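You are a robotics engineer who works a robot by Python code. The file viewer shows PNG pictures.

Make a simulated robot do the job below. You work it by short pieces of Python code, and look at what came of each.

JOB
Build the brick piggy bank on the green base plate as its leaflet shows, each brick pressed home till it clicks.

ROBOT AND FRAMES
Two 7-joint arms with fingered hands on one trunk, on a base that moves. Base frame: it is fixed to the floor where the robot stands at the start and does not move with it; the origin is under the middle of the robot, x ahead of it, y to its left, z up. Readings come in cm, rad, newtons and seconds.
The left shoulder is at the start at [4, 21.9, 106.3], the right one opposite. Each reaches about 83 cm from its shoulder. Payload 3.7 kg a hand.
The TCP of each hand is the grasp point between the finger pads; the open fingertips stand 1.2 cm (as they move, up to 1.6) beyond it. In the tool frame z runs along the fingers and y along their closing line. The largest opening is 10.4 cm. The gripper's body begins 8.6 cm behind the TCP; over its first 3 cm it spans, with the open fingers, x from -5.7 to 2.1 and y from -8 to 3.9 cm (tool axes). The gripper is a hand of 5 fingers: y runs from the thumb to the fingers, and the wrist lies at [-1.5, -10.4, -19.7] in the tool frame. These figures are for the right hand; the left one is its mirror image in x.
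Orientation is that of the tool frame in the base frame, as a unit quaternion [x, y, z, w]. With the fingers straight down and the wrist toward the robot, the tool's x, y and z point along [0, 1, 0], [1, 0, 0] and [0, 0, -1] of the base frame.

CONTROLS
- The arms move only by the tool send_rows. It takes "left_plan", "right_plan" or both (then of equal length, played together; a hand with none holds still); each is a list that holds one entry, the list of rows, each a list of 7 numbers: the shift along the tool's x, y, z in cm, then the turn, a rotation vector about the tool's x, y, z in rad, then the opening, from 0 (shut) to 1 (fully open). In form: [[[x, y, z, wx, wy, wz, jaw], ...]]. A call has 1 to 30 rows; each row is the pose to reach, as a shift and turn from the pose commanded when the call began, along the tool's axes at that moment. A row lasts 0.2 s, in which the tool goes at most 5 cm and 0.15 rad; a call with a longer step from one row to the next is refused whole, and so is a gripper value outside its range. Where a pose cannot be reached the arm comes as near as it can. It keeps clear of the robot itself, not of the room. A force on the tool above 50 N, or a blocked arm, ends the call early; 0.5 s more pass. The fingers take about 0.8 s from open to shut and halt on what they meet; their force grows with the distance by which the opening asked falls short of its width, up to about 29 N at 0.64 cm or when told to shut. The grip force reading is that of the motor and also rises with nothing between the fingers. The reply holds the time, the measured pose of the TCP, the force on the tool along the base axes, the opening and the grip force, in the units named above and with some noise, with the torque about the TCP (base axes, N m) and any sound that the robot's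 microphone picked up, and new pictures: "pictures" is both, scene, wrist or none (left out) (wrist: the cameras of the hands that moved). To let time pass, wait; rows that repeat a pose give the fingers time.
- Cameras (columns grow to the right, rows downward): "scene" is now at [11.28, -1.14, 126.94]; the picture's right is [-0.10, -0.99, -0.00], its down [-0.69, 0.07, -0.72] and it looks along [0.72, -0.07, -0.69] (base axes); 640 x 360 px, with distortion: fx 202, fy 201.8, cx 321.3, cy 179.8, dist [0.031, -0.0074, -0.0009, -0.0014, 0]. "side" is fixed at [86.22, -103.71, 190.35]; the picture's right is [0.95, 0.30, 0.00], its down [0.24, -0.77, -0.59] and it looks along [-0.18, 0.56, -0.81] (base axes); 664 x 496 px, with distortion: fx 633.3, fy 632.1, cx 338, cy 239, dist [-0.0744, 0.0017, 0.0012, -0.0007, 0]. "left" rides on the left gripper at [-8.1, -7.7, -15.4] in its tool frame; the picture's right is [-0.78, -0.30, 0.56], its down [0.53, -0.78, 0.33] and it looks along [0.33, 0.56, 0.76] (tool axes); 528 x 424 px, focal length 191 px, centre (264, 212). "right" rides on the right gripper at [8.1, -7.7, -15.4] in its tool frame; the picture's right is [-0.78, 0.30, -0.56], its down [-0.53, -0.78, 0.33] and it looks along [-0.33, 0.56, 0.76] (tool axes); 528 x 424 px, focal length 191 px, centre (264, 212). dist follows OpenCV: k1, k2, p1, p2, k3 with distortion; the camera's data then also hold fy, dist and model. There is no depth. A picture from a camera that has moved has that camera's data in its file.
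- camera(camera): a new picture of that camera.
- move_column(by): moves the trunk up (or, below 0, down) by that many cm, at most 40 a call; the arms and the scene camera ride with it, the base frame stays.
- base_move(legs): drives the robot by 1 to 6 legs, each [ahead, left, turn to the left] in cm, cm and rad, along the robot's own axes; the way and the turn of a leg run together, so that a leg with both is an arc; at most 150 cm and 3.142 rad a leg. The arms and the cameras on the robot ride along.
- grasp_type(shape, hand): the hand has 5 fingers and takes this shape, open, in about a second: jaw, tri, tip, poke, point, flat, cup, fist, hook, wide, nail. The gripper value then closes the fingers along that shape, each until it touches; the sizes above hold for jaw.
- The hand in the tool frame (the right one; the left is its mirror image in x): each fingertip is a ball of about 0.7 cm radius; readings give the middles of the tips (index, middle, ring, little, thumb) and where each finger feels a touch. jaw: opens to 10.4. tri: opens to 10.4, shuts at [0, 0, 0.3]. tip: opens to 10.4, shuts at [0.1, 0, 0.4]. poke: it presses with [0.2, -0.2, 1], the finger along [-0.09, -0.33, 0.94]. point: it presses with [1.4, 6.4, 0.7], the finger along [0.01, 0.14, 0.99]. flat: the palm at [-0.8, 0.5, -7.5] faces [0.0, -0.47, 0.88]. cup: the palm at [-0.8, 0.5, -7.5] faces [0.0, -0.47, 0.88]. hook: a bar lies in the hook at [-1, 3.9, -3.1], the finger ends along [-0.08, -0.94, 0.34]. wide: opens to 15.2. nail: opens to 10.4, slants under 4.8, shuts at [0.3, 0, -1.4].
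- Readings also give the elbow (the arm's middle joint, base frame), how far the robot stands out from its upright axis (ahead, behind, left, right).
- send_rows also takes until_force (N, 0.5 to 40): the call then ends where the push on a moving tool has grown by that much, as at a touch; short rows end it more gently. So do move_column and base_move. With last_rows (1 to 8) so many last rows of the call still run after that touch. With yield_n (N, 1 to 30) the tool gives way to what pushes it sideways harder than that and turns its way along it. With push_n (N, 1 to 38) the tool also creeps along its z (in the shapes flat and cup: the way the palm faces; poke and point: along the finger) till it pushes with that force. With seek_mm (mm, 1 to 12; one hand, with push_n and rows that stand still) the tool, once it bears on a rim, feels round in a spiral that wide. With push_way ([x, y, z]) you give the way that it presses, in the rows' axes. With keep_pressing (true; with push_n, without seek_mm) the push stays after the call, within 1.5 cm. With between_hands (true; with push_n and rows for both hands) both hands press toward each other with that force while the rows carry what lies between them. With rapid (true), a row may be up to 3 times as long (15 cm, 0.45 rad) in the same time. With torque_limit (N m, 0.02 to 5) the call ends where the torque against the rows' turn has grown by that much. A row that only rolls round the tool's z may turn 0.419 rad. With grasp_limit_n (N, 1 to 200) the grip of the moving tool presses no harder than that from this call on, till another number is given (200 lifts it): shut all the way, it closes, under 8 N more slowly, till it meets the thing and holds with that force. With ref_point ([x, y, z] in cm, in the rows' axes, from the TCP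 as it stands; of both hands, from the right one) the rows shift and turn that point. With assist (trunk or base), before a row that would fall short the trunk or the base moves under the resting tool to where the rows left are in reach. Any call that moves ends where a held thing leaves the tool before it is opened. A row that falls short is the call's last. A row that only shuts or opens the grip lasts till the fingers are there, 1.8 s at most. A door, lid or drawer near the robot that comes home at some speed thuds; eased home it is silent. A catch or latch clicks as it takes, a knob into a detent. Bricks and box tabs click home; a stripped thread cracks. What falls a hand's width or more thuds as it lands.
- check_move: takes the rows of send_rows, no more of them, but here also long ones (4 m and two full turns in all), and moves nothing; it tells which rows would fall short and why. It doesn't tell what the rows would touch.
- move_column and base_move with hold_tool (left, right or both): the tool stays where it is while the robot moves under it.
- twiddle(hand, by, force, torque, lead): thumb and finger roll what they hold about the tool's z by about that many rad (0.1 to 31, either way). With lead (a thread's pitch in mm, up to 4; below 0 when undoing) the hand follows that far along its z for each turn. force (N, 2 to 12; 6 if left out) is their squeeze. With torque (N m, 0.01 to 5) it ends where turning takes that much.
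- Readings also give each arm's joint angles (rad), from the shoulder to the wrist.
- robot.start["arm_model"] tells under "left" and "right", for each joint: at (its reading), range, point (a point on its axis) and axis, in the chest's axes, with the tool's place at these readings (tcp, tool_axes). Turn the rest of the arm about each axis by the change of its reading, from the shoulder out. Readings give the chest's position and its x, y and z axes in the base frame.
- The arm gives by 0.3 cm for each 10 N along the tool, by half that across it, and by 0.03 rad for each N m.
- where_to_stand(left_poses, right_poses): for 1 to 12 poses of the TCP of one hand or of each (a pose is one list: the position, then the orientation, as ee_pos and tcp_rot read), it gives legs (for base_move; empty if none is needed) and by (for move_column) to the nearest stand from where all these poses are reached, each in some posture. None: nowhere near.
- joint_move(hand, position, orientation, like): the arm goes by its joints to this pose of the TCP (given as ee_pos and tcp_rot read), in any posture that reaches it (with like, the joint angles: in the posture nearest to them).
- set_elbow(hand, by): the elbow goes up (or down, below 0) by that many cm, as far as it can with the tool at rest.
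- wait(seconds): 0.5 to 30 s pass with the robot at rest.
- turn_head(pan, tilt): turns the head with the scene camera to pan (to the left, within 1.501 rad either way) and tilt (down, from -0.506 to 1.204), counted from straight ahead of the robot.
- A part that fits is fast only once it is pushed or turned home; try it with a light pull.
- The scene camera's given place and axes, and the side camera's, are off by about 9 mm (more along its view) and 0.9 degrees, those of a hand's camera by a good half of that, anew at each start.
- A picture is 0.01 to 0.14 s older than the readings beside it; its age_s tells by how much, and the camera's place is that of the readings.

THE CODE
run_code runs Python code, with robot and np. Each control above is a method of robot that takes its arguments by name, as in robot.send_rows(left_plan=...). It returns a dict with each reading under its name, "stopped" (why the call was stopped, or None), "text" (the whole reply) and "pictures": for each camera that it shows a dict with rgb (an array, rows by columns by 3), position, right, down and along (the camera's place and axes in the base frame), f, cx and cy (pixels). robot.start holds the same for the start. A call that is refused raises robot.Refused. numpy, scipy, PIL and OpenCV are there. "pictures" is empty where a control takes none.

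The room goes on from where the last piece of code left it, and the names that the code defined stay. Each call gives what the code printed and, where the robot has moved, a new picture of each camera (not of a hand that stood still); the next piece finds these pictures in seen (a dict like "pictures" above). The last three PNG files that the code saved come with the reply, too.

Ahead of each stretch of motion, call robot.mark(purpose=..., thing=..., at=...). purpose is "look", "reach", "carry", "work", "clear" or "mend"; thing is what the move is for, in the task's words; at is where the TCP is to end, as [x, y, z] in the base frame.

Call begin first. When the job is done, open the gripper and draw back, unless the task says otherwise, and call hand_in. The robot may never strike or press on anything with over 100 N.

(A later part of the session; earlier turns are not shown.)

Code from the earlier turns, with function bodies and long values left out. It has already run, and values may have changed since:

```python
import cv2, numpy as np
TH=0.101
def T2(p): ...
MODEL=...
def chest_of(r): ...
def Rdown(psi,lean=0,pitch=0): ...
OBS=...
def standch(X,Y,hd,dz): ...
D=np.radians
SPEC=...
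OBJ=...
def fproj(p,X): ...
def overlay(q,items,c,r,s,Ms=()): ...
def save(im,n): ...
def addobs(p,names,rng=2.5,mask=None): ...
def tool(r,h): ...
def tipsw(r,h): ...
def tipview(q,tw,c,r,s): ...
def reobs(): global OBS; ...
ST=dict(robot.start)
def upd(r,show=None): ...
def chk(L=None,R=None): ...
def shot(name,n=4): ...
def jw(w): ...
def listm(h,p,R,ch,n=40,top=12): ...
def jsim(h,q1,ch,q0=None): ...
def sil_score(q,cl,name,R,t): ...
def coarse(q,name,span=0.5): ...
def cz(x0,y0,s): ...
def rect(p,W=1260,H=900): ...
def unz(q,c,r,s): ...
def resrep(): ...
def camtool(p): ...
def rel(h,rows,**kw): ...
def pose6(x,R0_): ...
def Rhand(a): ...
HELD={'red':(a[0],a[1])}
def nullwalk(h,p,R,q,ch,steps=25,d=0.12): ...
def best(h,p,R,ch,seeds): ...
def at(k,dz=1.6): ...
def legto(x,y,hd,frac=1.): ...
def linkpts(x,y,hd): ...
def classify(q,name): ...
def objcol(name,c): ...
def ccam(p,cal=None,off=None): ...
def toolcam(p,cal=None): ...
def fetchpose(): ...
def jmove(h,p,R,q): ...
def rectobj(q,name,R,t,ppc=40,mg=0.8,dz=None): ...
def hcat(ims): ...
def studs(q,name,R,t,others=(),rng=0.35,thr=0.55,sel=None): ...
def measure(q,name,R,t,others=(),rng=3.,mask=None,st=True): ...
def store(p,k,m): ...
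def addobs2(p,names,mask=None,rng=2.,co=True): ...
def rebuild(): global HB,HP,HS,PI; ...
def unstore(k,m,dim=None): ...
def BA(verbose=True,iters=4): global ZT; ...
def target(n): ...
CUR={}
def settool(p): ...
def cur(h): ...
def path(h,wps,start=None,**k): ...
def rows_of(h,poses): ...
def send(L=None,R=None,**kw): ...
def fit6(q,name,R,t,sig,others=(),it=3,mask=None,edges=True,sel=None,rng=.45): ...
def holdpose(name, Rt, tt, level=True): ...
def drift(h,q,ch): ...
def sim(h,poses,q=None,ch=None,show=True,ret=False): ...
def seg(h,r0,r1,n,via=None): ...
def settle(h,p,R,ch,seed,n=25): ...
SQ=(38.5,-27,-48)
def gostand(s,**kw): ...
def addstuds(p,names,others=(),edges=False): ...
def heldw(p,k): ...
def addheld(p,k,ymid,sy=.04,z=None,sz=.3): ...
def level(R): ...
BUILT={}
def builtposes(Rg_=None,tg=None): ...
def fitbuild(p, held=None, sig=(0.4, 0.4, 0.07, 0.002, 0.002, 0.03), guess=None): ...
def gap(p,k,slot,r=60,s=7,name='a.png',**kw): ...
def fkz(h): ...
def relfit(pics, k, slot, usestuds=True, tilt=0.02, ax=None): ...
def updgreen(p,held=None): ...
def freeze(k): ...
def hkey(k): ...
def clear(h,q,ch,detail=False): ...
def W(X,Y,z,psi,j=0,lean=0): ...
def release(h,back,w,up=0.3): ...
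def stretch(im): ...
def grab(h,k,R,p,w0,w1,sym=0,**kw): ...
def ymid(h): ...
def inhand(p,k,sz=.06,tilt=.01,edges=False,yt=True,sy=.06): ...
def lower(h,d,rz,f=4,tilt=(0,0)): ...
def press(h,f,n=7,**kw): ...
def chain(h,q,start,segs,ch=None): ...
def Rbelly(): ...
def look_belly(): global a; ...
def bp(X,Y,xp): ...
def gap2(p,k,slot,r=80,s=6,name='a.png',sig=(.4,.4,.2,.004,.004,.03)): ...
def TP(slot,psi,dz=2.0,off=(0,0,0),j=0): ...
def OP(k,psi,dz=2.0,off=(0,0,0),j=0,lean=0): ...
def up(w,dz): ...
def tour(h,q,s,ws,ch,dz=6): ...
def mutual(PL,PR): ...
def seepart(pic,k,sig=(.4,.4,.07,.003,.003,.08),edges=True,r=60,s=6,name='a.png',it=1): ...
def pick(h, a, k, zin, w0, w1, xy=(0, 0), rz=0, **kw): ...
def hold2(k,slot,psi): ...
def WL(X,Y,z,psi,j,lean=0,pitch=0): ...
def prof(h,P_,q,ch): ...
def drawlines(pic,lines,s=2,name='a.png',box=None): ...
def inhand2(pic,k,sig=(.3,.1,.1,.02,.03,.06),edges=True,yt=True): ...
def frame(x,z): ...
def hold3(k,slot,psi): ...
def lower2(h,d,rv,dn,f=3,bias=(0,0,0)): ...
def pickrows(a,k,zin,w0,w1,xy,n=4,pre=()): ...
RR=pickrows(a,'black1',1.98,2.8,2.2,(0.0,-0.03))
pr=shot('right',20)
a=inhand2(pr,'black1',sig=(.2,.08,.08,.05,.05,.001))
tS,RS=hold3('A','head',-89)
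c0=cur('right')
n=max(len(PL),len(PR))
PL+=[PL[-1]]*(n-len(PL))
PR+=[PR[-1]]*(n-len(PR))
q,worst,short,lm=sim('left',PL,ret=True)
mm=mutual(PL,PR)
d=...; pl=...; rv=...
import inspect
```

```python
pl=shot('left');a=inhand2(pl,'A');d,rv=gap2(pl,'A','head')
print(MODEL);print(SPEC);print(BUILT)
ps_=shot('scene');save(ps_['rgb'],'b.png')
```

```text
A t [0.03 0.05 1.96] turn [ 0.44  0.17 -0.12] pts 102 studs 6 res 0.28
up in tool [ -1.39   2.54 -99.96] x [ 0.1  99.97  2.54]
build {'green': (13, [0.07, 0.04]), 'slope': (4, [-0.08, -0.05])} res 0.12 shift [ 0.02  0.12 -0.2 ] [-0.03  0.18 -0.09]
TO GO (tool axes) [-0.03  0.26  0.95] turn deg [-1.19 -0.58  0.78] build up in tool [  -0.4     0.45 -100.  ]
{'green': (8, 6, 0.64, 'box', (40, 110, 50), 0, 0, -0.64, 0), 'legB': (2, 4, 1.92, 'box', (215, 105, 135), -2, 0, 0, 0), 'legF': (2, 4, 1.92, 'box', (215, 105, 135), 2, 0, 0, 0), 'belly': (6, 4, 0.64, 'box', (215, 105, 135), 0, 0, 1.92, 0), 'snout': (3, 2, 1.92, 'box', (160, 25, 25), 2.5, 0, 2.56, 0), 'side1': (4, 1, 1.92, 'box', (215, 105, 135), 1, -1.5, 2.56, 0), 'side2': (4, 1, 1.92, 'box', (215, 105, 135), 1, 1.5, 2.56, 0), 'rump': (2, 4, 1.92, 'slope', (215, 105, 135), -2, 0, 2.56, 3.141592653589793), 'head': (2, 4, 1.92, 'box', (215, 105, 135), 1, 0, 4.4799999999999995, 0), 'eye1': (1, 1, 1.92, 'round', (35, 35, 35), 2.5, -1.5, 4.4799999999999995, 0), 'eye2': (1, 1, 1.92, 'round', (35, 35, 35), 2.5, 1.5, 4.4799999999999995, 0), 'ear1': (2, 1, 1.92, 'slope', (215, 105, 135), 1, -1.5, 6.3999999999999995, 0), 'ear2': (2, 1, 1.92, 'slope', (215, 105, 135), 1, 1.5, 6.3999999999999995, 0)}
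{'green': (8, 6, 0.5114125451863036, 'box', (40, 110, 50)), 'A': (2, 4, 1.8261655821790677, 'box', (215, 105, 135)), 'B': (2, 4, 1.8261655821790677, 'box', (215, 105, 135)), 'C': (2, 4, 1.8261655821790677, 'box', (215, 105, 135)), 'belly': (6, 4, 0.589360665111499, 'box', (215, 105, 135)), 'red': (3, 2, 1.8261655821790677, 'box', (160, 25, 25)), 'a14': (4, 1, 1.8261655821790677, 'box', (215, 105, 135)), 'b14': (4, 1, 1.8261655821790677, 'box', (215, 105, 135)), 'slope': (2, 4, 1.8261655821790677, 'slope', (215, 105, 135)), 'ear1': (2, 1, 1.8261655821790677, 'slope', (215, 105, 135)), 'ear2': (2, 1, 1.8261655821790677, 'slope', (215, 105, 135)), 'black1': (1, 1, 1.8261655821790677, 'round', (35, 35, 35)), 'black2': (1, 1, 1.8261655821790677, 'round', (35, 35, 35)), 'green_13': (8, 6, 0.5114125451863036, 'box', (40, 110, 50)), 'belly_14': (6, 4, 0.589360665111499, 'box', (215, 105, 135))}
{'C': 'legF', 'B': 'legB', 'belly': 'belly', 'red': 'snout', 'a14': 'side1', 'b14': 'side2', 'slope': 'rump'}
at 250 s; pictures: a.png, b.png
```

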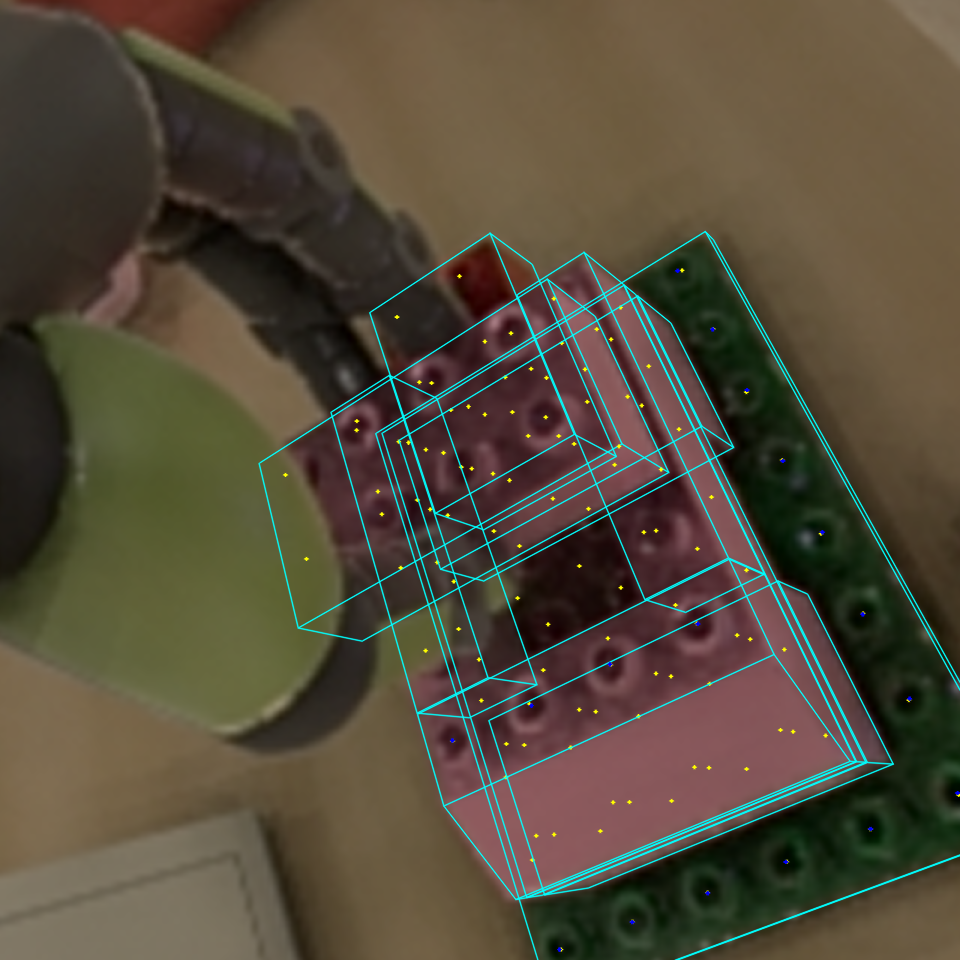

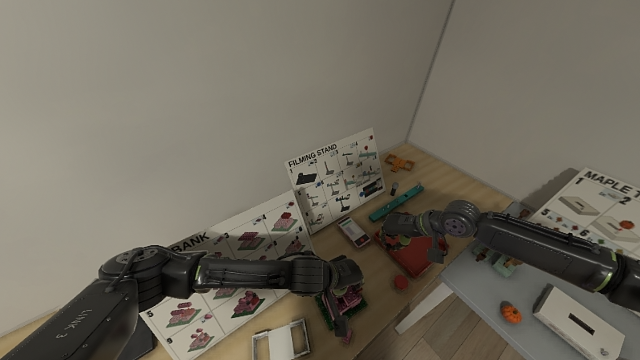

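```python
robot.mark(purpose='work',thing='pink head brick',at=[float(x) for x in tool(ST,'left')[0]-[0,0,1]])
rv_=np.radians([-0.8,-0.45,0.72])
r=lower2('left',np.array([-0.025,0.26,0.95]),rv_,[0,0,1]);print(r['stopped'])
pl=shot('left');a=inhand2(pl,'A');d,rv=gap2(pl,'A','head')
```

```text
left p [ 59.08 -48.91  82.59] psi -89.0 z [-0.01 -0.02 -1.  ] w 2.48 g 28.9 F [0.4, -0.5, -0.3] T [0.0, 0.02, -0.04] 
   q [1.009, 0.281, -1.728, 1.869, 0.585, -0.881, 0.644] elb [72.01, -11.38, 106.66]
stopped: stopped in row 6 (left hand): the force on the tool changed by as much as was asked; the commanded pose now lies on the row's line, as far along as the tool got | clock: 252.3 | left_touch: [[-0.9, 1.72, 0.28], [1.05, 1.75, 0.3], -, -, [-0.06, -1.54, 0.18]] | right_touch: [[0.09, 0.67, 0.32], -, -, -, [0.07, -0.81, 0.29]] | left joints allow a turn about the tool's z of: [0.524, -1.571] | stopped in row 6 (left hand): the force on the tool changed by as much as was asked; the commanded pose now lies on the row's line, as far along as the tool got
moved [ 0.11 -0.42 -0.65] of 0.95
stopped in row 6 (left hand): the force on the tool changed by as much as was asked; the commanded pose now lies on the row's line, as far along as the tool got
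A t [0.09 0.06 1.99] turn [ 0.23  0.97 -0.03] pts 107 studs 6 res 0.3
up in tool [ -3.08   2.93 -99.91] x [ 0.19 99.96  2.93]
build {'green': (13, [0.02, -0.0]), 'a14': (1, [-0.5, -0.24]), 'slope': (4, [0.03, 0.06])} res 0.09 shift [-0.03  0.1  -0.15] [-0.03 -0.   -0.1 ]
TO GO (tool axes) [-0.07 -0.19  0.3 ] turn deg [-0.84 -1.04  0.34] build up in tool [ -1.29   1.45 -99.98]
at 252 s; pictures: scene, left, side, a.png
```

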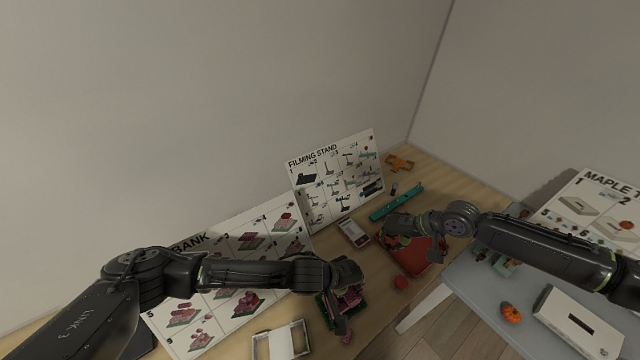

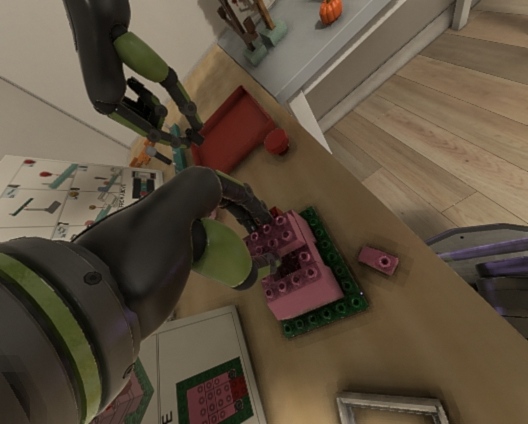

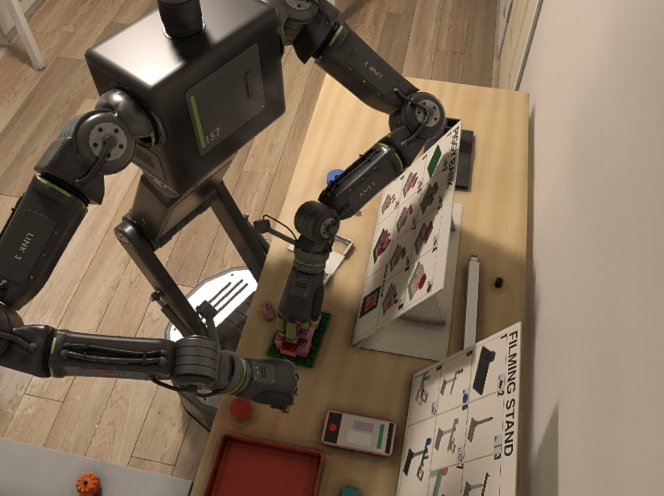

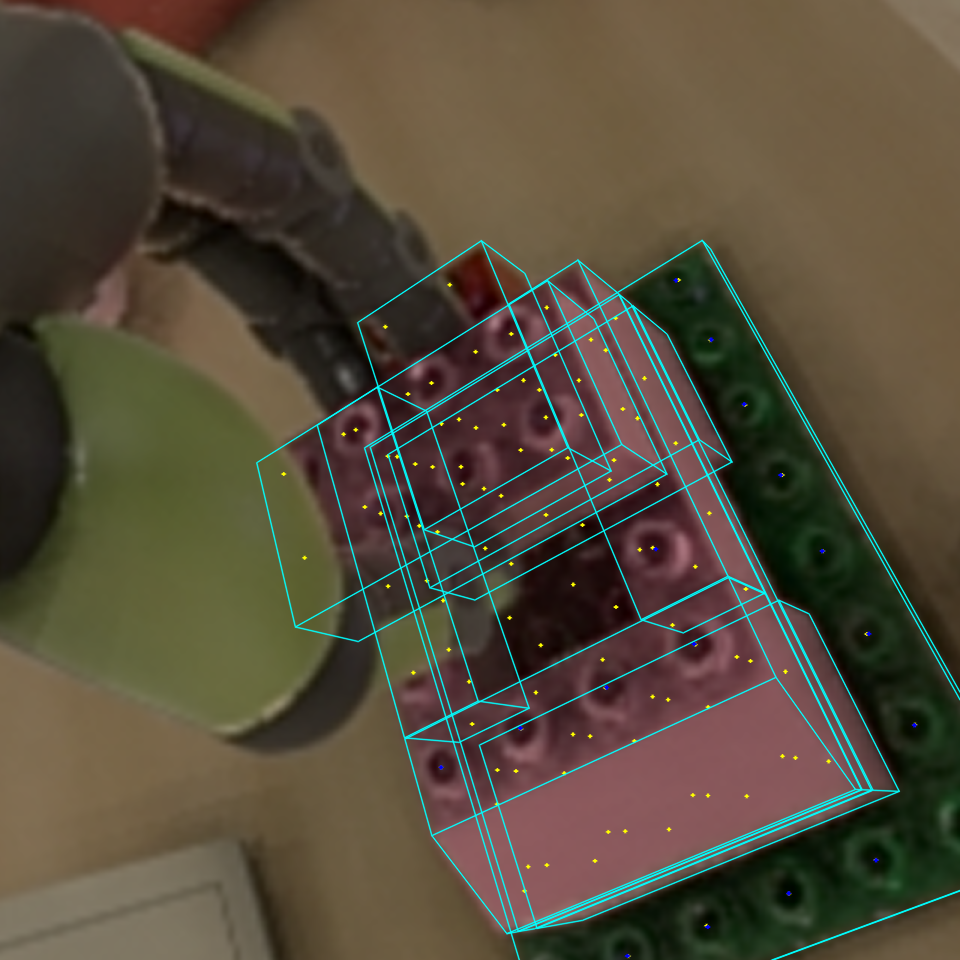

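```python
z0=fkz('left');rv_=list(np.radians([-0.3,-0.6,0.3]))
r=rel('left',[[-0.06,-0.16,-0.06]+rv_+[0],[-0.06,-0.16,0.05]+rv_+[0],[-0.06,-0.16,0.18]+rv_+[0],[-0.06,-0.16,0.3]+rv_+[0],[-0.06,-0.16,0.42]+rv_+[0]],until_force=4);CUR.pop('left',None);print(fkz('left')-z0)
pl=shot('left');a=inhand2(pl,'A');d,rv=gap2(pl,'A','head')
```

```text
left p [ 58.78 -48.75  82.4 ] psi -89.5 z [-0.02 -0.02 -1.  ] w 2.48 g 28.7 F [-0.4, 0.2, -0.4] T [0.04, 0.01, -0.05] 
   q [1.007, 0.291, -1.73, 1.871, 0.6, -0.862, 0.628] elb [72.01, -10.89, 106.75]
stopped: stopped in row 5 (left hand): the force on the tool changed by as much as was asked; the commanded pose now lies on the row's line, as far along as the tool got | clock: 254.0 | left_touch: [[-0.95, 1.66, 0.3], [0.99, 1.72, 0.29], -, -, [0.04, -1.46, 0.09]] | right_touch: [[0.12, 0.76, 0.35], -, -, -, [0.13, -0.83, 0.34]] | left joints allow a turn about the tool's z of: [0.524, -1.571] | stopped in row 5 (left hand): the force on the tool changed by as much as was asked; the commanded pose now lies on the row's line, as far along as the tool got
[-0.2   0.26 -0.14]
A t [0.13 0.08 2.04] turn [ 0.13  0.65 -0.65] pts 97 studs 6 res 0.31
up in tool [ -4.18   3.19 -99.86] x [ 1.37 99.94  3.14]
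build {'green': (12, [0.0, 0.01]), 'a14': (1, [-0.15, -0.17]), 'slope': (4, [-0.02, -0.02])} res 0.08 shift [-0.2   0.06 -0.17] [-0.23 -0.01  0.5 ]
TO GO (tool axes) [-0.09 -0.03  0.12] turn deg [-0.92 -1.09  1.09] build up in tool [ -2.32   1.52 -99.96]
at 254 s; pictures: scene, side, a.png
```

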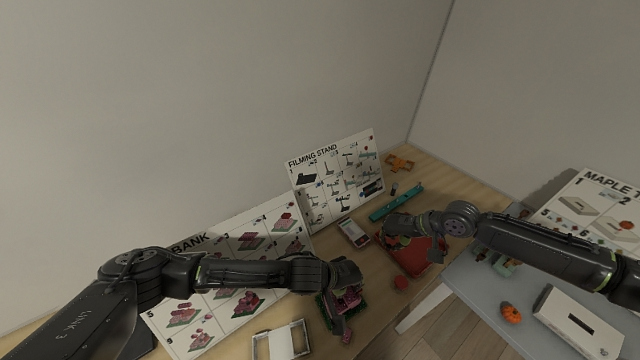

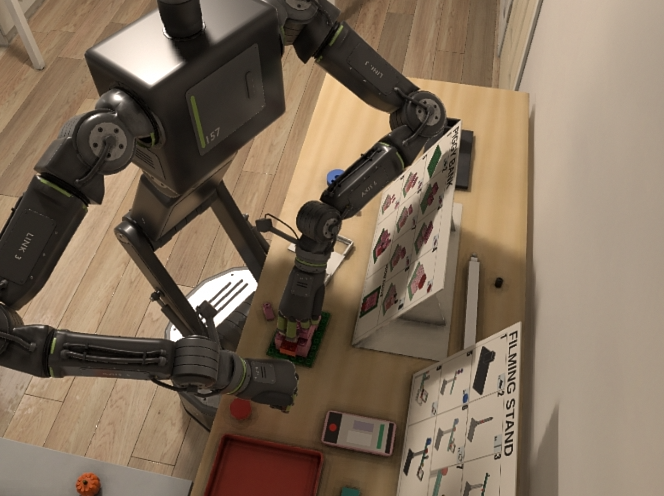

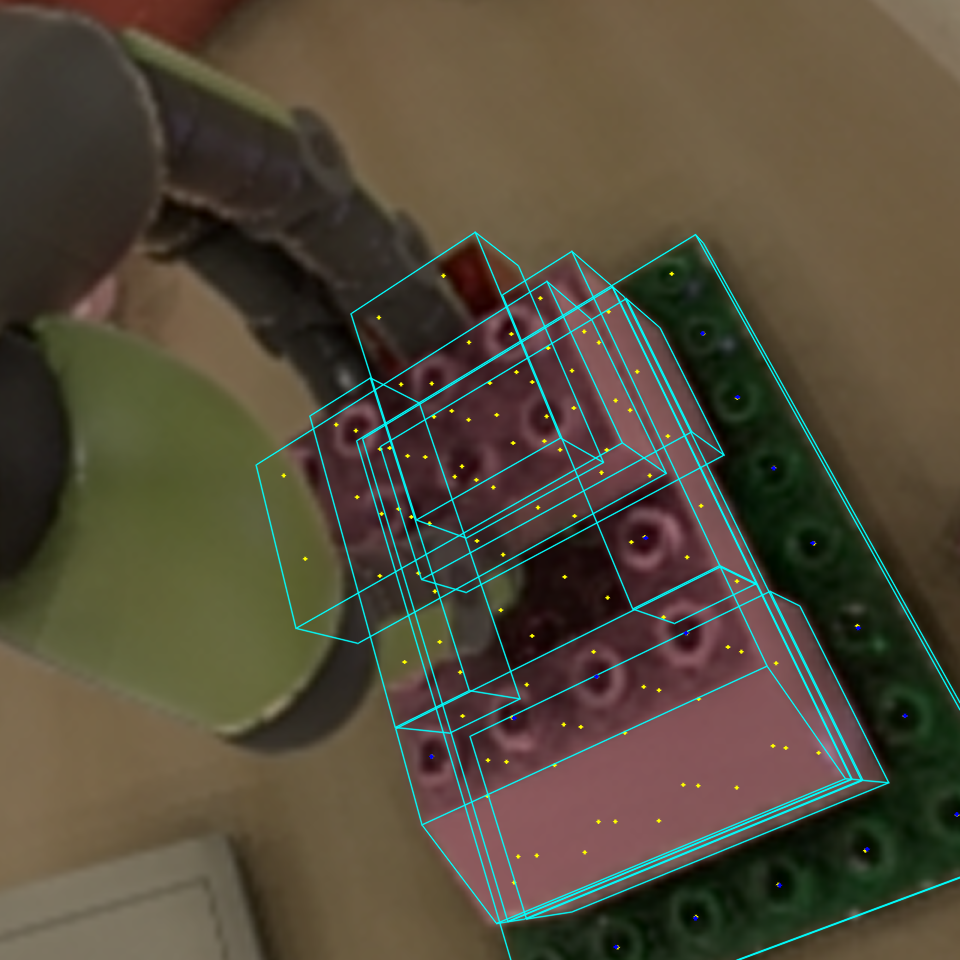

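```python
r=press('left',26,n=8);CUR.pop('left',None)
pl=shot('left');a=inhand2(pl,'A');d,rv=gap2(pl,'A','head')
```

```text
left p [ 58.93 -48.82  81.83] psi -89.5 z [-0.02 -0.03 -1.  ] w 2.59 g 29.0 F [1.9, 5.6, 25.4] T [0.15, 0.01, 0.0] 
   q [0.991, 0.286, -1.73, 1.847, 0.586, -0.841, 0.62] elb [72.04, -11.06, 106.37]
stopped: None | clock: 255.8 | left_mean force: [1.71, 4.25, 18.74] | left_touch: [[-0.85, 1.62, 0.22], [0.92, 1.63, 0.29], -, -, [0.02, -1.63, 0.23]] | right_mean force: [-0.01, 0.16, 0.02] | right_touch: [[0.11, 0.74, 0.38], -, -, -, [0.12, -0.75, 0.27]] | left joints allow a turn about the tool's z of: [0.524, -1.571] | heard: click
moved [ 0.09 -0.32 -0.65] HEARD click
A t [0.22 0.04 1.92] turn [1.06 0.05 0.13] pts 84 studs 6 res 0.26
up in tool [ -4.28   5.03 -99.78] x [ 1.14 99.87  4.99]
build {'green': (13, [-0.0, 0.08]), 'a14': (1, [-0.38, -0.16]), 'slope': (4, [0.04, -0.03])} res 0.12 shift [-0.16 -0.06 -0.08] [-0.04  0.05  0.55]
TO GO (tool axes) [-0.16 -0.11 -0.29] turn deg [-1.32 -1.19  0.85] build up in tool [ -2.26   2.68 -99.94]
at 256 s; pictures: scene, left, side, a.png
```

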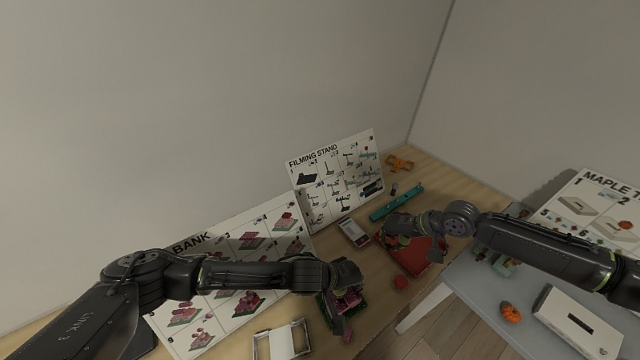

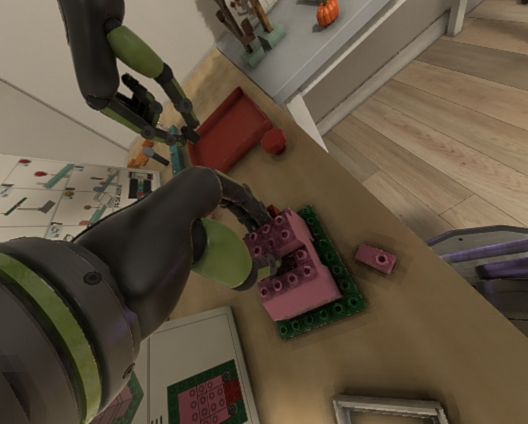

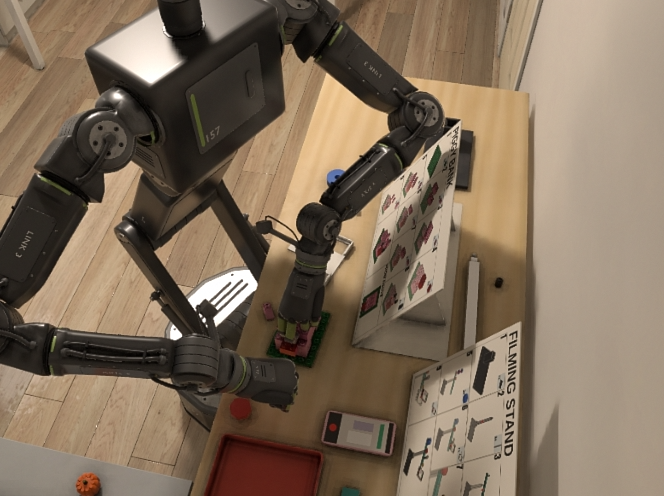

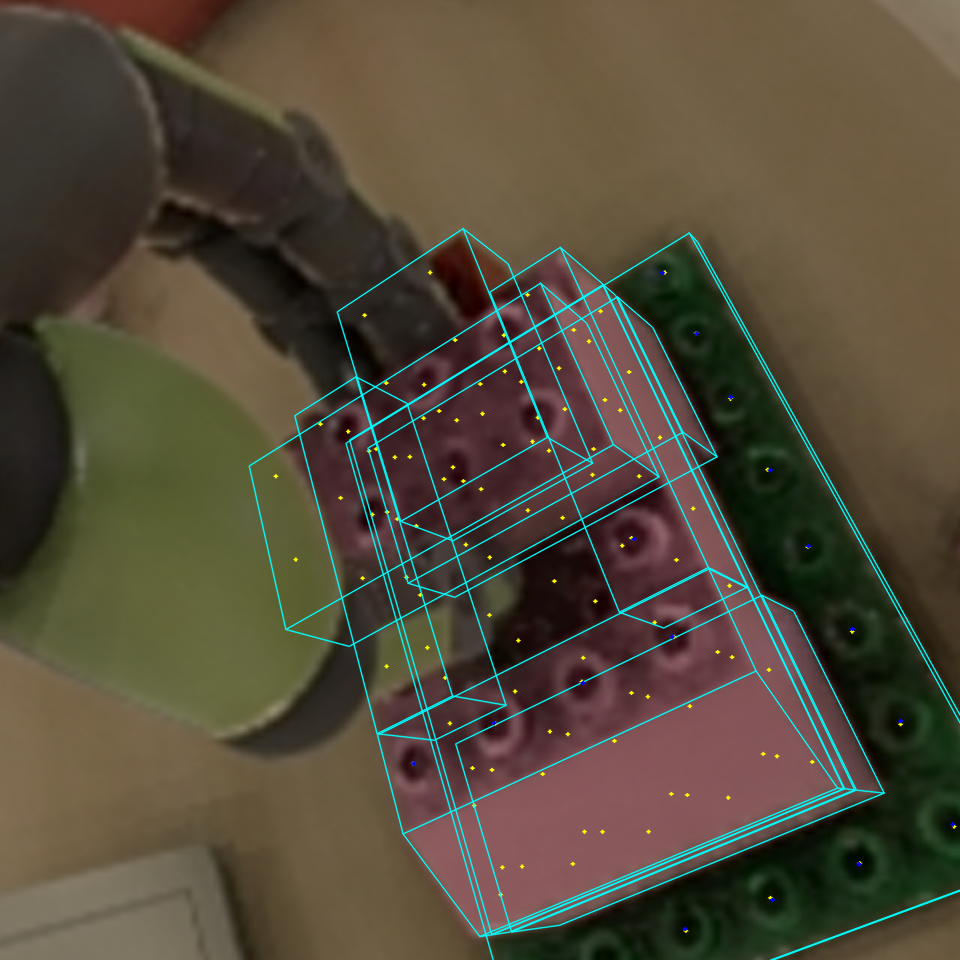

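```python
updgreen(pl,'A');print(OBJ)
```

```text
build {'green': (13, [-0.0, 0.08]), 'a14': (1, [-0.39, -0.14]), 'slope': (4, [0.04, -0.04])} res 0.13 shift [-0.16 -0.05 -0.07] [-0.01  0.01  0.55]
green now [ 58.79 -47.2   75.08] -89.88143506822951
{'green': [np.float64(58.787030888773), np.float64(-47.19584498887093), np.float64(-1.568726978358099)], 'A': [np.float64(87.67848643931397), np.float64(13.693341221963978), np.float64(0.07961391290776258)], 'B': [np.float64(91.1972265397123), np.float64(4.870911726997442), np.float64(0.007991708253167501)], 'C': [np.float64(62.505340765106794), np.float64(-61.8977967822318), np.float64(-1.2688805535263215)], 'belly': [np.float64(92.80802878527847), np.float64(-4.96702230889343), np.float64(-2.4309445435326835)], 'red': [np.float64(51.560195174377625), np.float64(-13.55739863135512), np.float64(0.6672020576469291)], 'a14': [np.float64(53.80939606181733), np.float64(-60.971130838061804), np.float64(0.004572661083012066)], 'b14': [np.float64(98.40161829481995), np.float64(-33.96857631918722), np.float64(-0.9868347519395472)], 'slope': [np.float64(76.54628178261412), np.float64(-55.124763024265114), np.float64(2.355017682022942)], 'ear1': [np.float64(59.38429009414318), np.float64(-11.814139178104474), np.float64(2.924925973629323)], 'ear2': [np.float64(51.18351513503843), np.float64(-44.54619095688913), np.float64(-0.9358219026293073)], 'black1': [np.float64(68.88027545355305), np.float64(-52.49300376255818), np.float64(0.2895105260509196)], 'black2': [np.float64(96.12456176015758), np.float64(-22.905522565455176), np.float64(-0.1872499885753505)], 'green_13': [np.float64(59.39082266077759), np.float64(-47.656330247537696), np.float64(-1.4761143912357044)], 'belly_14': [np.float64(93.11544634771391), np.float64(-8.123391076670528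), np.float64(-1.9232465228545936)]}
at 256 s; pictures: none, as the robot has not moved
```

```python
BUILT['A']='head'
qR=np.array(ST['right_joint angles']);qL=np.array(ST['left_joint angles'])
print(np.degrees(TH),T2(target('eye1')[1]),T2(target('eye2')[1]),T2(target('ear1')[1]),T2(target('ear2')[1]))
wR=TP('eye2',0,dz=2.0+1.3)
PR=path('right',[up(wR,4),wR],v=4,w=.13);sim('right',PR+[PR[-1]]*4)
PR2=PR+[TP('eye2',0,dz=1.6)];sim('right',PR2)
print(OBS.keys())
print(robot.start['arm_model']['right'])
```

```text
5.786873730821315 [ 50.95 -56.63  80.13] [ 55.72 -57.1   80.13] [ 51.18 -54.24  82.05] [ 55.96 -54.71  82.05]
right 11 rows; q [ 0.38  0.83 -1.08  2.26  0.22 -1.2   0.9 ] elb [ 29.91 -73.36 102.85] lim 0.16  {'self': (8.0, 14, 5)}
right 8 rows; q [ 0.36  0.82 -1.09  2.21  0.18 -1.16  0.91] elb [ 29.57 -72.98 102.41] lim 0.16  {'self': (8.0, 14, 5)}
dict_keys(['leaf', 'fs', 'foot', 'strut', 'post', 'wall', 'table', 'gray'])
{'at': [0.36477, 2.03994, -0.04608, 2.24886, 1.73294, -1.02468, 0.6901], 'range': [[-1.15192, 2.96706], [-0.40143, 2.56563], [-2.56563, 2.56563], [0.03491, 2.51327], [-2.86234, 2.86234], [-2.00713, 2.00713], [-3.00197, 3.00197]], 'point': [[3.88, -14.9, 0.09], [3.88, -21.75, 0.1], [2.34, -30.23, 4.13], [0.64, -50.06, 14.17], [9.44, -46.38, 15.07], [26.15, -35.57, 14.73], [29.48, -35.58, 10.35]], 'axis': [[0.0, -1.0, 0.0016], [-0.9338, -0.0006, -0.3578], [-0.1618, -0.8913, 0.4237], [-0.2758, 0.453, 0.8478], [0.8394, 0.5432, -0.0172], [0.5067, -0.7707, 0.3864], [0.604, -0.0025, -0.797]], 'slides': [False, False, False, False, False, False, False], 'tcp': [36.65, -34.12, -4.97], 'tool_axes': [[0.0009, 1.0, -0.0024], [1.0, -0.0009, 0.0027], [0.0027, -0.0024, -1.0]]}
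at 256 s; pictures: none, as the robot has not moved
```

```python
print(OBS)
print({k:(np.round(T2([v[0],v[1],0])[:2],1),round(np.degrees(v[2]))) for k,v in OBJ.items() if k in('ear1','ear2','black2','green')})
print(ST['stands out'] if 'stands out' in ST else [k for k in ST])
```

```text
{'leaf': (array([ 72.42, -32.15,  88.26]), array([[ 0.5 ,  0.  , -0.87],
       [ 0.  ,  1.  ,  0.  ],
       [ 0.87,  0.  ,  0.5 ]]), array([15.1, 21. ,  0.3])), 'fs': (array([ 85.85, -78.48,  88.24]), array([[ 0.5 ,  0.  , -0.87],
       [ 0.  ,  1.  ,  0.  ],
       [ 0.87,  0.  ,  0.5 ]]), array([15.09, 21.52,  0.3 ])), 'foot': (array([ 74.51, -32.15,  75.16]), array([[1., 0., 0.],
       [0., 1., 0.],
       [0., 0., 1.]]), array([ 9.6, 21. ,  0.3])), 'strut': (array([ 79.31, -32.15,  84.86]), array([[-0.31,  0.  , -0.95],
       [ 0.  ,  1.  ,  0.  ],
       [ 0.95,  0.  , -0.31]]), array([10.09, 17.  ,  0.3 ])), 'post': (array([79.3 ,  9.5 , 78.46]), array([[1., 0., 0.],
       [0., 1., 0.],
       [0., 0., 1.]]), array([2. , 2. , 3.6])), 'wall': (array([151.5,   0. , 100. ]), array([[1., 0., 0.],
       [0., 1., 0.],
       [0., 0., 1.]]), array([ 50., 300., 100.])), 'table': (array([ 70.85, -50.  ,  72.96]), array([[1., 0., 0.],
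       [0., 1., 0.],
       [0., 0., 1.]]), array([28.45, 83.  ,  2.  ])), 'gray': (array([  -7, -126,   50]), array([[1., 0., 0.],
       [0., 1., 0.],
       [0., 0., 1.]]), array([50., 40., 38.]))}
{'green': (array([ 53.7, -52.9]), -90), 'ear1': (array([ 57.9, -17.7]), 168), 'ear2': (array([ 46.4, -49.5]), -54), 'black2': (array([ 93.3, -32.5]), -11)}
[46.6, 28.8, 34.8, 58.7]
at 256 s; pictures: none, as the robot has not moved
```

```python
print(np.array(ST['right_fingertips']))
pL,RL=tool(ST,'left');s0=(pL+[0,0,1.2],RL)
PL=path('left',[(pL+[0,0,5],RL,jw(4.5)),W(63,-47,98,-85,jw(4.5)),W(73,-37,109,-70,jw(4.5))],start=s0,v=4.3,w=.135,j0=jw(4.5));q1=sim('left',PL+[PL[-1]]*4)
chP=chest_of(ST);chQ=standch(*SQ,17)
def carry(w,c0,c1): 
    M=c1[1]@c0[1].T;return (c1[0]+M@(w[0]-c0[0]),M@w[1])
s1=carry(PL[-1],chP,chQ);print(T2(s1[0]))
Y=T2([*OBJ['black2'][:2],0])[1];Xb=T2([*OBJ['black2'][:2],0])[0]
P2=path('left',[WL(88.3,Y,106.5,-86,.35),WL(Xb-1.1,Y,96,-83,.35),WL(Xb,Y,85.5,-82,.35),WL(Xb,Y,77,-82,.35)],start=s1,v=4.3,w=.135);q2=sim('left',P2+[P2[-1]]*6,q=q1,ch=chQ)
P3=path('left',[WL(Xb,Y,85.5,-82,0),WL(Xb-1.1,Y,96,-83,0),WL(88.3,Y,106.5,-86,0),WL(85,Y,108.7,-88,0)],start=P2[-1][:2],v=4.3,w=.135);q3=sim('left',P3+[P3[-1]]*4,q=q2,ch=chQ)
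def tr(h,q,s,wps,ch):
    P_=path(h,wps,start=s,v=4.3,w=.135);q,wst,sh,lm=sim(h,P_+[P_[-1]]*6,q=q,ch=ch,show=False,ret=True)
    c=min([v[0] for k,v in wst.items() if k!='table']+[9]);k=min([(v[0],k) for k,v in wst.items() if k!='table']+[(9,'')])[1]
    return q,wps[-1][:2],'%4.1f%-5s lim%.2f%s'%(c,k,lm,' SHORT%.0f'%sh if sh>.1 else '')
EO=(-0.5,0,0)
for S in [(31,-31,-27),(27,-33,-20),(25,-35,-10),(23,-38,0),(23,-30,-15),(21,-42,5)]:
    ch=standch(*S,17);s=carry(P3[-1],chQ,ch);e1=TP('eye1',-180)
    a=T2(s[0]);q,s,t1=tr('left',q3,s,[W((a[0]+54)/2-2,(a[1]-56)/2,106,-125),W(54,-55,94,-165),up(e1,4),e1],ch)
    o=OP('ear1',-102.4,1.8,EO);q,s,t2=tr('left',q,s,[up(e1,8),up(o,9),o],ch)
    p=TP('ear2',0,1.8,EO);q_,s_,t3=tr('left',q,s,[up(o,9),up(p,5),p],ch)
    p=TP('ear1',0,1.8,EO);q_,s_,t4=tr('left',q,s,[up(o,9),up(p,5),p],ch)
    s=carry(W(55,-72,92,20),chP,ch);o=OP('ear2',36.4,1.8,EO);q,s,t5=tr('right',qR,s,[up(o,14),up(o,6),o],ch)
    q_,s_,t6=tr('right',q,s,[up(o,10),up(p,4),p],ch)
    print(S,'eye1',t1,'| Lpick',t2,'| L far',t3,'| L near',t4,'| Rpick',t5,'| R near',t6)
```

```text
[[ 0.04  1.17  0.37]
 [-0.77 -0.29 -5.33]
 [-2.5  -0.55 -6.14]
 [-3.66 -0.73 -6.65]
 [ 0.11 -1.46  0.35]]
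left 15 rows; q [ 1.52  1.03 -1.32  2.19  1.47 -1.15  0.35] elb [ 71.45   9.53 123.02] lim 0.29  {'leaf': (4.0, 5, 0), 'strut': (7.5, 5, 0), 'self': (6.8, 26, 1)}
[ 75.83 -48.05 108.88]
left 20 rows; q [ 0.82  1.27 -1.54  1.57  1.9  -0.32 -0.82] elb [ 84.84   7.14 115.53] lim 0.27  {'leaf': (2.4, 26, 10), 'wall': (1.2, 14, 10), 'strut': (5.1, 26, 13)}
left 14 rows; q [ 1.33  1.64 -1.14  2.21  1.84 -1.08 -0.24] elb [ 80.02  14.35 124.09] lim 0.3  {'leaf': (2.4, 26, 2), 'strut': (5.7, 26, 0), 'wall': (1.2, 14, 2)}
(31, -31, -27) eye1  4.5leaf  lim0.25 | Lpick  2.1leaf  lim0.11 | L far -1.8self  lim0.00 SHORT5 | L near -6.7self  lim0.00 SHORT6 | Rpick  0.5self  lim0.00 SHORT6 | R near  1.3self  lim0.00 SHORT3
(27, -33, -20) eye1  4.8self  lim0.20 | Lpick  2.1leaf  lim0.21 | L far  0.6self  lim0.00 SHORT1 | L near -3.3self  lim0.00 SHORT1 | Rpick  0.7self  lim0.00 SHORT4 | R near  0.9self  lim0.00 SHORT1
(25, -35, -10) eye1  3.0self  lim0.03 | Lpick  2.1leaf  lim0.05 | L far  1.0self  lim0.07 | L near -1.2self  lim0.00 SHORT0 | Rpick  1.5self  lim0.00 SHORT6 | R near  1.4self  lim0.00 SHORT3
(23, -38, 0) eye1  2.4self  lim0.00 SHORT6 | Lpick  2.1leaf  lim0.00 SHORT5 | L far  1.3self  lim0.17 | L near -0.4self  lim0.07 | Rpick  1.0self  lim0.00 SHORT8 | R near  0.6self  lim0.00 SHORT4
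(23, -30, -15) eye1  3.0self  lim0.00 SHORT8 | Lpick  2.1leaf  lim0.00 SHORT6 | L far  1.1self  lim0.13 | L near -0.8self  lim0.04 | Rpick  2.0self  lim0.00 SHORT1 | R near  2.6self  lim0.03
(21, -42, 5) eye1  2.5self  lim0.00 SHORT5 | Lpick  2.1leaf  lim0.00 SHORT4 | L far  2.8leaf  lim0.24 | L near  1.3self  lim0.13 | Rpick -1.2self  lim0.00 SHORT6 | R near -1.4self  lim0.00 SHORT2
at 256 s; pictures: none, as the robot has not moved
```

```python
import time,itertools
def tr2(h,q,s,wps,ch):
    P_=path(h,wps,start=s,v=6,w=.2);q,wst,sh,lm=sim(h,P_+[P_[-1]]*4,q=q,ch=ch,show=False,ret=True)
    c=min([v[0] for k,v in wst.items() if k!='table']+[9]);return q,wps[-1][:2],(round(c,1),round(lm,2),round(sh,1))
def ok(*ts): return min(min(t[0]/2.0,t[1]/.12) if t[2]<.15 else -t[2] for t in ts)
t0=time.time();RES={}
sR=tool(ST,'right')
for S in itertools.product((19,23,27,31),(-44,-36,-28,-20),(-36,-24,-12,0)):
    if time.time()-t0>200: break
    ch=standch(*S,17);s=carry(P3[-1],chQ,ch);a=T2(s[0]);R_={}
    e1=TP('eye1',-180);qa,sa,t1=tr2('left',q3,s,[W((a[0]+54)/2-2,(a[1]-56)/2,106,-125),W(54,-55,94,-165),e1],ch);R_['e-180']=ok(t1)
    o=OP('ear2',-143.6,1.8,EO);p=TP('ear2',-180,1.8,EO);q,s_,t=tr2('left',qa,sa,[up(e1,6),up(o,10),o,up(o,10),up(p,3),p],ch);R_['L2']=ok(t)
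    o=OP('ear1',-102.4,1.8,EO);q,s_,t=tr2('left',qa,sa,[up(e1,8),up(o,9),o],ch);R_['L1pick']=ok(t)
    p=TP('ear2',0,1.8,EO);q,s_,t=tr2('left',q,s_,[up(o,12),up(p,5),p],ch);R_['L1far']=ok(t)
    s=carry(sR,chP,ch);o=OP('ear2',36.4,1.8,EO);q,s_,t=tr2('right',qR,s,[up(o,14),o],ch);p=TP('ear1',0,1.8,EO);q,s_,t2=tr2('right',q,s_,[up(o,10),up(p,4),p],ch);R_['R2']=ok(t,t2)
    o=OP('ear1',77.6,1.8,EO);q,s_,t=tr2('right',qR,s,[up(o,14),o],ch);R_['R1pick']=ok(t);p=TP('ear2',180,1.8,EO);q,s_,t2=tr2('right',q,s_,[up(o,12),up(p,4),p],ch);R_['R1far']=ok(t2)
    RES[S]=R_;print(S,' '.join('%s %.1f'%kv for kv in R_.items()))
```

```text
(19, -44, -36) e-180 2.5 L2 2.7 L1pick 0.7 L1far -65.8 R2 -1.4 R1pick -32.7 R1far -30.1
(19, -44, -24) e-180 2.5 L2 3.5 L1pick 1.1 L1far 0.8 R2 0.7 R1pick -26.0 R1far -23.9
(19, -44, -12) e-180 2.6 L2 3.2 L1pick 1.1 L1far 1.5 R2 0.8 R1pick -11.5 R1far -9.2
(19, -44, 0) e-180 0.8 L2 0.7 L1pick 0.9 L1far 1.6 R2 -0.4 R1pick 0.6 R1far 1.0
(19, -36, -36) e-180 2.5 L2 3.5 L1pick 1.1 L1far 0.3 R2 1.9 R1pick -19.5 R1far -17.0
(19, -36, -24) e-180 2.5 L2 3.4 L1pick 1.1 L1far 0.9 R2 1.3 R1pick -6.7 R1far -4.9
(19, -36, -12) e-180 0.3 L2 0.5 L1pick 0.7 L1far 1.6 R2 0.5 R1pick 0.6 R1far 1.0
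(19, -36, 0) e-180 -20.0 L2 -20.0 L1pick -17.4 L1far 0.9 R2 -2.7 R1pick 1.1 R1far 1.6
(19, -28, -36) e-180 2.5 L2 3.5 L1pick 1.1 L1far 0.8 R2 2.6 R1pick -4.7 R1far -3.0
(19, -28, -24) e-180 -7.9 L2 -28.3 L1pick -55.1 L1far -110.9 R2 1.7 R1pick 0.7 R1far 1.1
(19, -28, -12) e-180 -18.5 L2 -28.7 L1pick -46.2 L1far -111.6 R2 0.8 R1pick 1.1 R1far 1.4
(19, -28, 0) e-180 -29.4 L2 -32.1 L1pick -39.4 L1far -115.9 R2 -1.5 R1pick 1.1 R1far 1.6
(19, -20, -36) e-180 -4.1 L2 -4.0 L1pick -4.1 L1far 1.6 R2 3.5 R1pick 0.7 R1far -5.4
(19, -20, -24) e-180 -15.8 L2 -28.9 L1pick -15.9 L1far 0.5 R2 2.7 R1pick 1.1 R1far 0.8
(19, -20, -12) e-180 -27.3 L2 -27.3 L1pick -39.0 L1far -120.3 R2 1.8 R1pick 1.1 R1far 1.1
(19, -20, 0) e-180 -39.4 L2 -39.4 L1pick -39.4 L1far -120.6 R2 0.8 R1pick 1.1 R1far 1.3
(23, -44, -36) e-180 2.3 L2 1.9 L1pick 0.9 L1far -14.5 R2 -1.4 R1pick -26.7 R1far -24.0
(23, -44, -24) e-180 2.5 L2 3.2 L1pick 1.1 L1far -0.8 R2 -1.2 R1pick -17.4 R1far -16.0
(23, -44, -12) e-180 2.6 L2 3.5 L1pick 1.1 L1far 0.7 R2 -1.0 R1pick -5.6 R1far -4.0
(23, -44, 0) e-180 1.2 L2 1.4 L1pick 1.1 L1far 1.5 R2 -4.2 R1pick 0.5 R1far 0.8
(23, -36, -36) e-180 2.4 L2 3.5 L1pick 1.1 L1far -65.7 R2 0.8 R1pick -11.6 R1far -10.6
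(23, -36, -24) e-180 2.5 L2 3.5 L1pick 1.1 L1far 0.2 R2 0.4 R1pick -0.6 R1far -0.3
(23, -36, -12) e-180 0.9 L2 1.1 L1pick 1.1 L1far 1.0 R2 -2.6 R1pick 0.7 R1far 0.9
(23, -36, 0) e-180 -11.0 L2 -11.5 L1pick -9.2 L1far 0.2 R2 -8.0 R1pick 1.1 R1far 1.6
(23, -28, -36) e-180 2.4 L2 3.5 L1pick 1.1 L1far 0.1 R2 1.8 R1pick -0.5 R1far -0.1
(23, -28, -24) e-180 0.2 L2 0.7 L1pick 0.7 L1far 0.9 R2 0.7 R1pick 0.9 R1far 1.2
(23, -28, -12) e-180 -22.4 L2 -31.9 L1pick -50.0 L1far -111.7 R2 -1.5 R1pick 1.1 R1far 1.6
(23, -28, 0) e-180 -32.8 L2 -36.5 L1pick -44.6 L1far -116.5 R2 -8.7 R1pick 1.1 R1far 1.6
(23, -20, -36) e-180 -3.4 L2 -34.7 L1pick -63.9 L1far -111.2 R2 2.8 R1pick 1.1 R1far 0.8
(23, -20, -24) e-180 -18.6 L2 -18.7 L1pick -47.9 L1far -95.6 R2 1.8 R1pick 1.1 R1far 1.1
(23, -20, -12) e-180 -24.7 L2 -34.7 L1pick -43.4 L1far -116.0 R2 0.6 R1pick 1.1 R1far 1.2
(23, -20, 0) e-180 -38.4 L2 -39.9 L1pick -40.4 L1far -118.1 R2 -1.0 R1pick 1.1 R1far 1.6
(27, -44, -36) e-180 2.0 L2 1.2 L1pick 0.6 L1far -11.8 R2 -1.9 R1pick -19.7 R1far -19.1
(27, -44, -24) e-180 2.3 L2 1.9 L1pick 1.1 L1far -5.9 R2 -1.8 R1pick -12.3 R1far -11.4
(27, -44, -12) e-180 2.5 L2 3.1 L1pick 1.1 L1far -0.4 R2 -4.3 R1pick -1.1 R1far -0.7
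(27, -44, 0) e-180 1.5 L2 1.6 L1pick 1.1 L1far 0.5 R2 -7.7 R1pick 0.3 R1far 0.6
(27, -36, -36) e-180 2.2 L2 2.1 L1pick 1.1 L1far -16.9 R2 -0.8 R1pick -5.7 R1far -5.6
(27, -36, -24) e-180 2.3 L2 3.4 L1pick 1.1 L1far -2.5 R2 -2.0 R1pick -0.8 R1far -0.6
(27, -36, -12) e-180 1.2 L2 1.2 L1pick 1.1 L1far 0.3 R2 -6.8 R1pick 0.7 R1far 0.8
(27, -36, 0) e-180 -7.3 L2 -5.9 L1pick -6.0 L1far -0.8 R2 -12.8 R1pick 1.1 R1far 1.6
(27, -28, -36) e-180 2.3 L2 2.5 L1pick 1.1 L1far -4.7 R2 0.9 R1pick -0.3 R1far -0.1
(27, -28, -24) e-180 0.7 L2 0.9 L1pick 0.9 L1far 0.2 R2 0.1 R1pick 1.1 R1far 1.4
(27, -28, -12) e-180 -16.5 L2 -12.8 L1pick -11.9 L1far -0.8 R2 -5.2 R1pick 1.1 R1far 1.6
(27, -28, 0) e-180 -26.7 L2 -24.7 L1pick -24.8 L1far -5.7 R2 -12.1 R1pick 0.3 R1far 1.6
(27, -20, -36) e-180 -6.5 L2 -0.3 L1pick -0.5 L1far 0.0 R2 2.0 R1pick 1.1 R1far 1.1
(27, -20, -24) e-180 -20.9 L2 -34.3 L1pick -52.5 L1far -113.6 R2 1.2 R1pick 1.1 R1far 1.2
(27, -20, -12) e-180 -32.5 L2 -39.9 L1pick -49.4 L1far -115.5 R2 0.1 R1pick 1.1 R1far 1.5
(27, -20, 0) e-180 -41.9 L2 -44.3 L1pick -45.2 L1far -119.9 R2 -3.3 R1pick 0.5 R1far 1.6
(31, -44, -36) e-180 0.7 L2 0.5 L1pick -0.8 L1far -14.7 R2 -2.8 R1pick -15.6 R1far -15.6
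(31, -44, -24) e-180 1.9 L2 0.4 L1pick 0.9 L1far -72.5 R2 -5.1 R1pick -8.6 R1far -8.6
(31, -44, -12) e-180 2.2 L2 1.3 L1pick 1.1 L1far -4.5 R2 -8.1 R1pick -1.4 R1far -1.1
(31, -44, 0) e-180 1.6 L2 1.7 L1pick 1.1 L1far -1.5 R2 -11.3 R1pick -0.1 R1far 0.2
(31, -36, -36) e-180 1.5 L2 0.5 L1pick 0.2 L1far -14.1 R2 -2.9 R1pick -2.4 R1far -2.1
(31, -36, -24) e-180 2.0 L2 1.7 L1pick 1.1 L1far -7.3 R2 -6.9 R1pick -1.1 R1far -0.8
(31, -36, -12) e-180 1.2 L2 1.3 L1pick 1.1 L1far -1.2 R2 -11.8 R1pick 0.2 R1far 0.8
(31, -36, 0) e-180 -5.1 L2 -4.1 L1pick -4.2 L1far -1.6 R2 -16.4 R1pick 0.1 R1far 1.4
(31, -28, -36) e-180 2.1 L2 1.0 L1pick 0.3 L1far -9.5 R2 -0.1 R1pick -1.8 R1far -0.6
(31, -28, -24) e-180 0.7 L2 0.9 L1pick 0.9 L1far -3.3 R2 -5.1 R1pick -0.6 R1far -0.2
(31, -28, -12) e-180 -11.4 L2 -9.8 L1pick -9.8 L1far -2.0 R2 -11.6 R1pick 0.7 R1far 0.8
(31, -28, 0) e-180 -23.4 L2 -21.5 L1pick -20.7 L1far -6.6 R2 -14.1 R1pick -0.9 R1far 1.4
(31, -20, -36) e-180 -1.9 L2 0.2 L1pick 0.2 L1far -4.6 R2 1.2 R1pick 0.1 R1far 0.7
(31, -20, -24) e-180 -23.6 L2 -37.6 L1pick -55.8 L1far -114.0 R2 0.3 R1pick 0.9 R1far 1.4
(31, -20, -12) e-180 -33.4 L2 -42.0 L1pick -52.4 L1far -115.0 R2 -2.0 R1pick 1.1 R1far 1.6
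(31, -20, 0) e-180 -37.9 L2 -37.1 L1pick -37.1 L1far -22.5 R2 -4.9 R1pick -1.0 R1far 1.4
at 256 s; pictures: none, as the robot has not moved
```

```python
pl=shot('left',6);pR_,RR_=tool(ST,'right')
q=dict(pl);t,R=camtool(pl)
qq=ccam(pl) if 'ccam' in globals() else pl
def gridview(q,p,R,r,s):
    c=p+R@[0,0,-2.];im=overlay(q,[],c,r,s);u,_=fproj(q,np.array([c]));x0=int(round(u[0,0]))-r;y0=int(round(u[0,1]))-r
    f=lambda X:np.round(((fproj(q,np.array(X,float)@R.T+p)[0]-[x0,y0])*s+(s-1)/2)).astype(int)
    for y in range(-5,6):
        a=f([[0,y,2],[0,y,-5]]);cv2.line(im,tuple(map(int,a[0])),tuple(map(int,a[1])),(0,255,255) if y else (255,0,0),1);cv2.putText(im,str(y),tuple(map(int,a[0])),0,.5,(255,255,255),1)
    for z in range(-5,3):
        a=f([[0,-5,z],[0,5,z]]);cv2.line(im,tuple(map(int,a[0])),tuple(map(int,a[1])),(0,255,255) if z else (255,0,0),1);cv2.putText(im,str(z),tuple(map(int,a[0])),0,.5,(255,255,255),1)
    return im
save(gridview(qq,pR_,RR_,60,8),'a.png');print(RR_.T@(qq['position']-pR_))
pr=shot('right',6);save(gridview(toolcam(pr),np.zeros(3),np.eye(3),90,5),'b.png')
```

```text
[27.26  2.5  -9.06]
at 256 s; pictures: a.png, b.png
```

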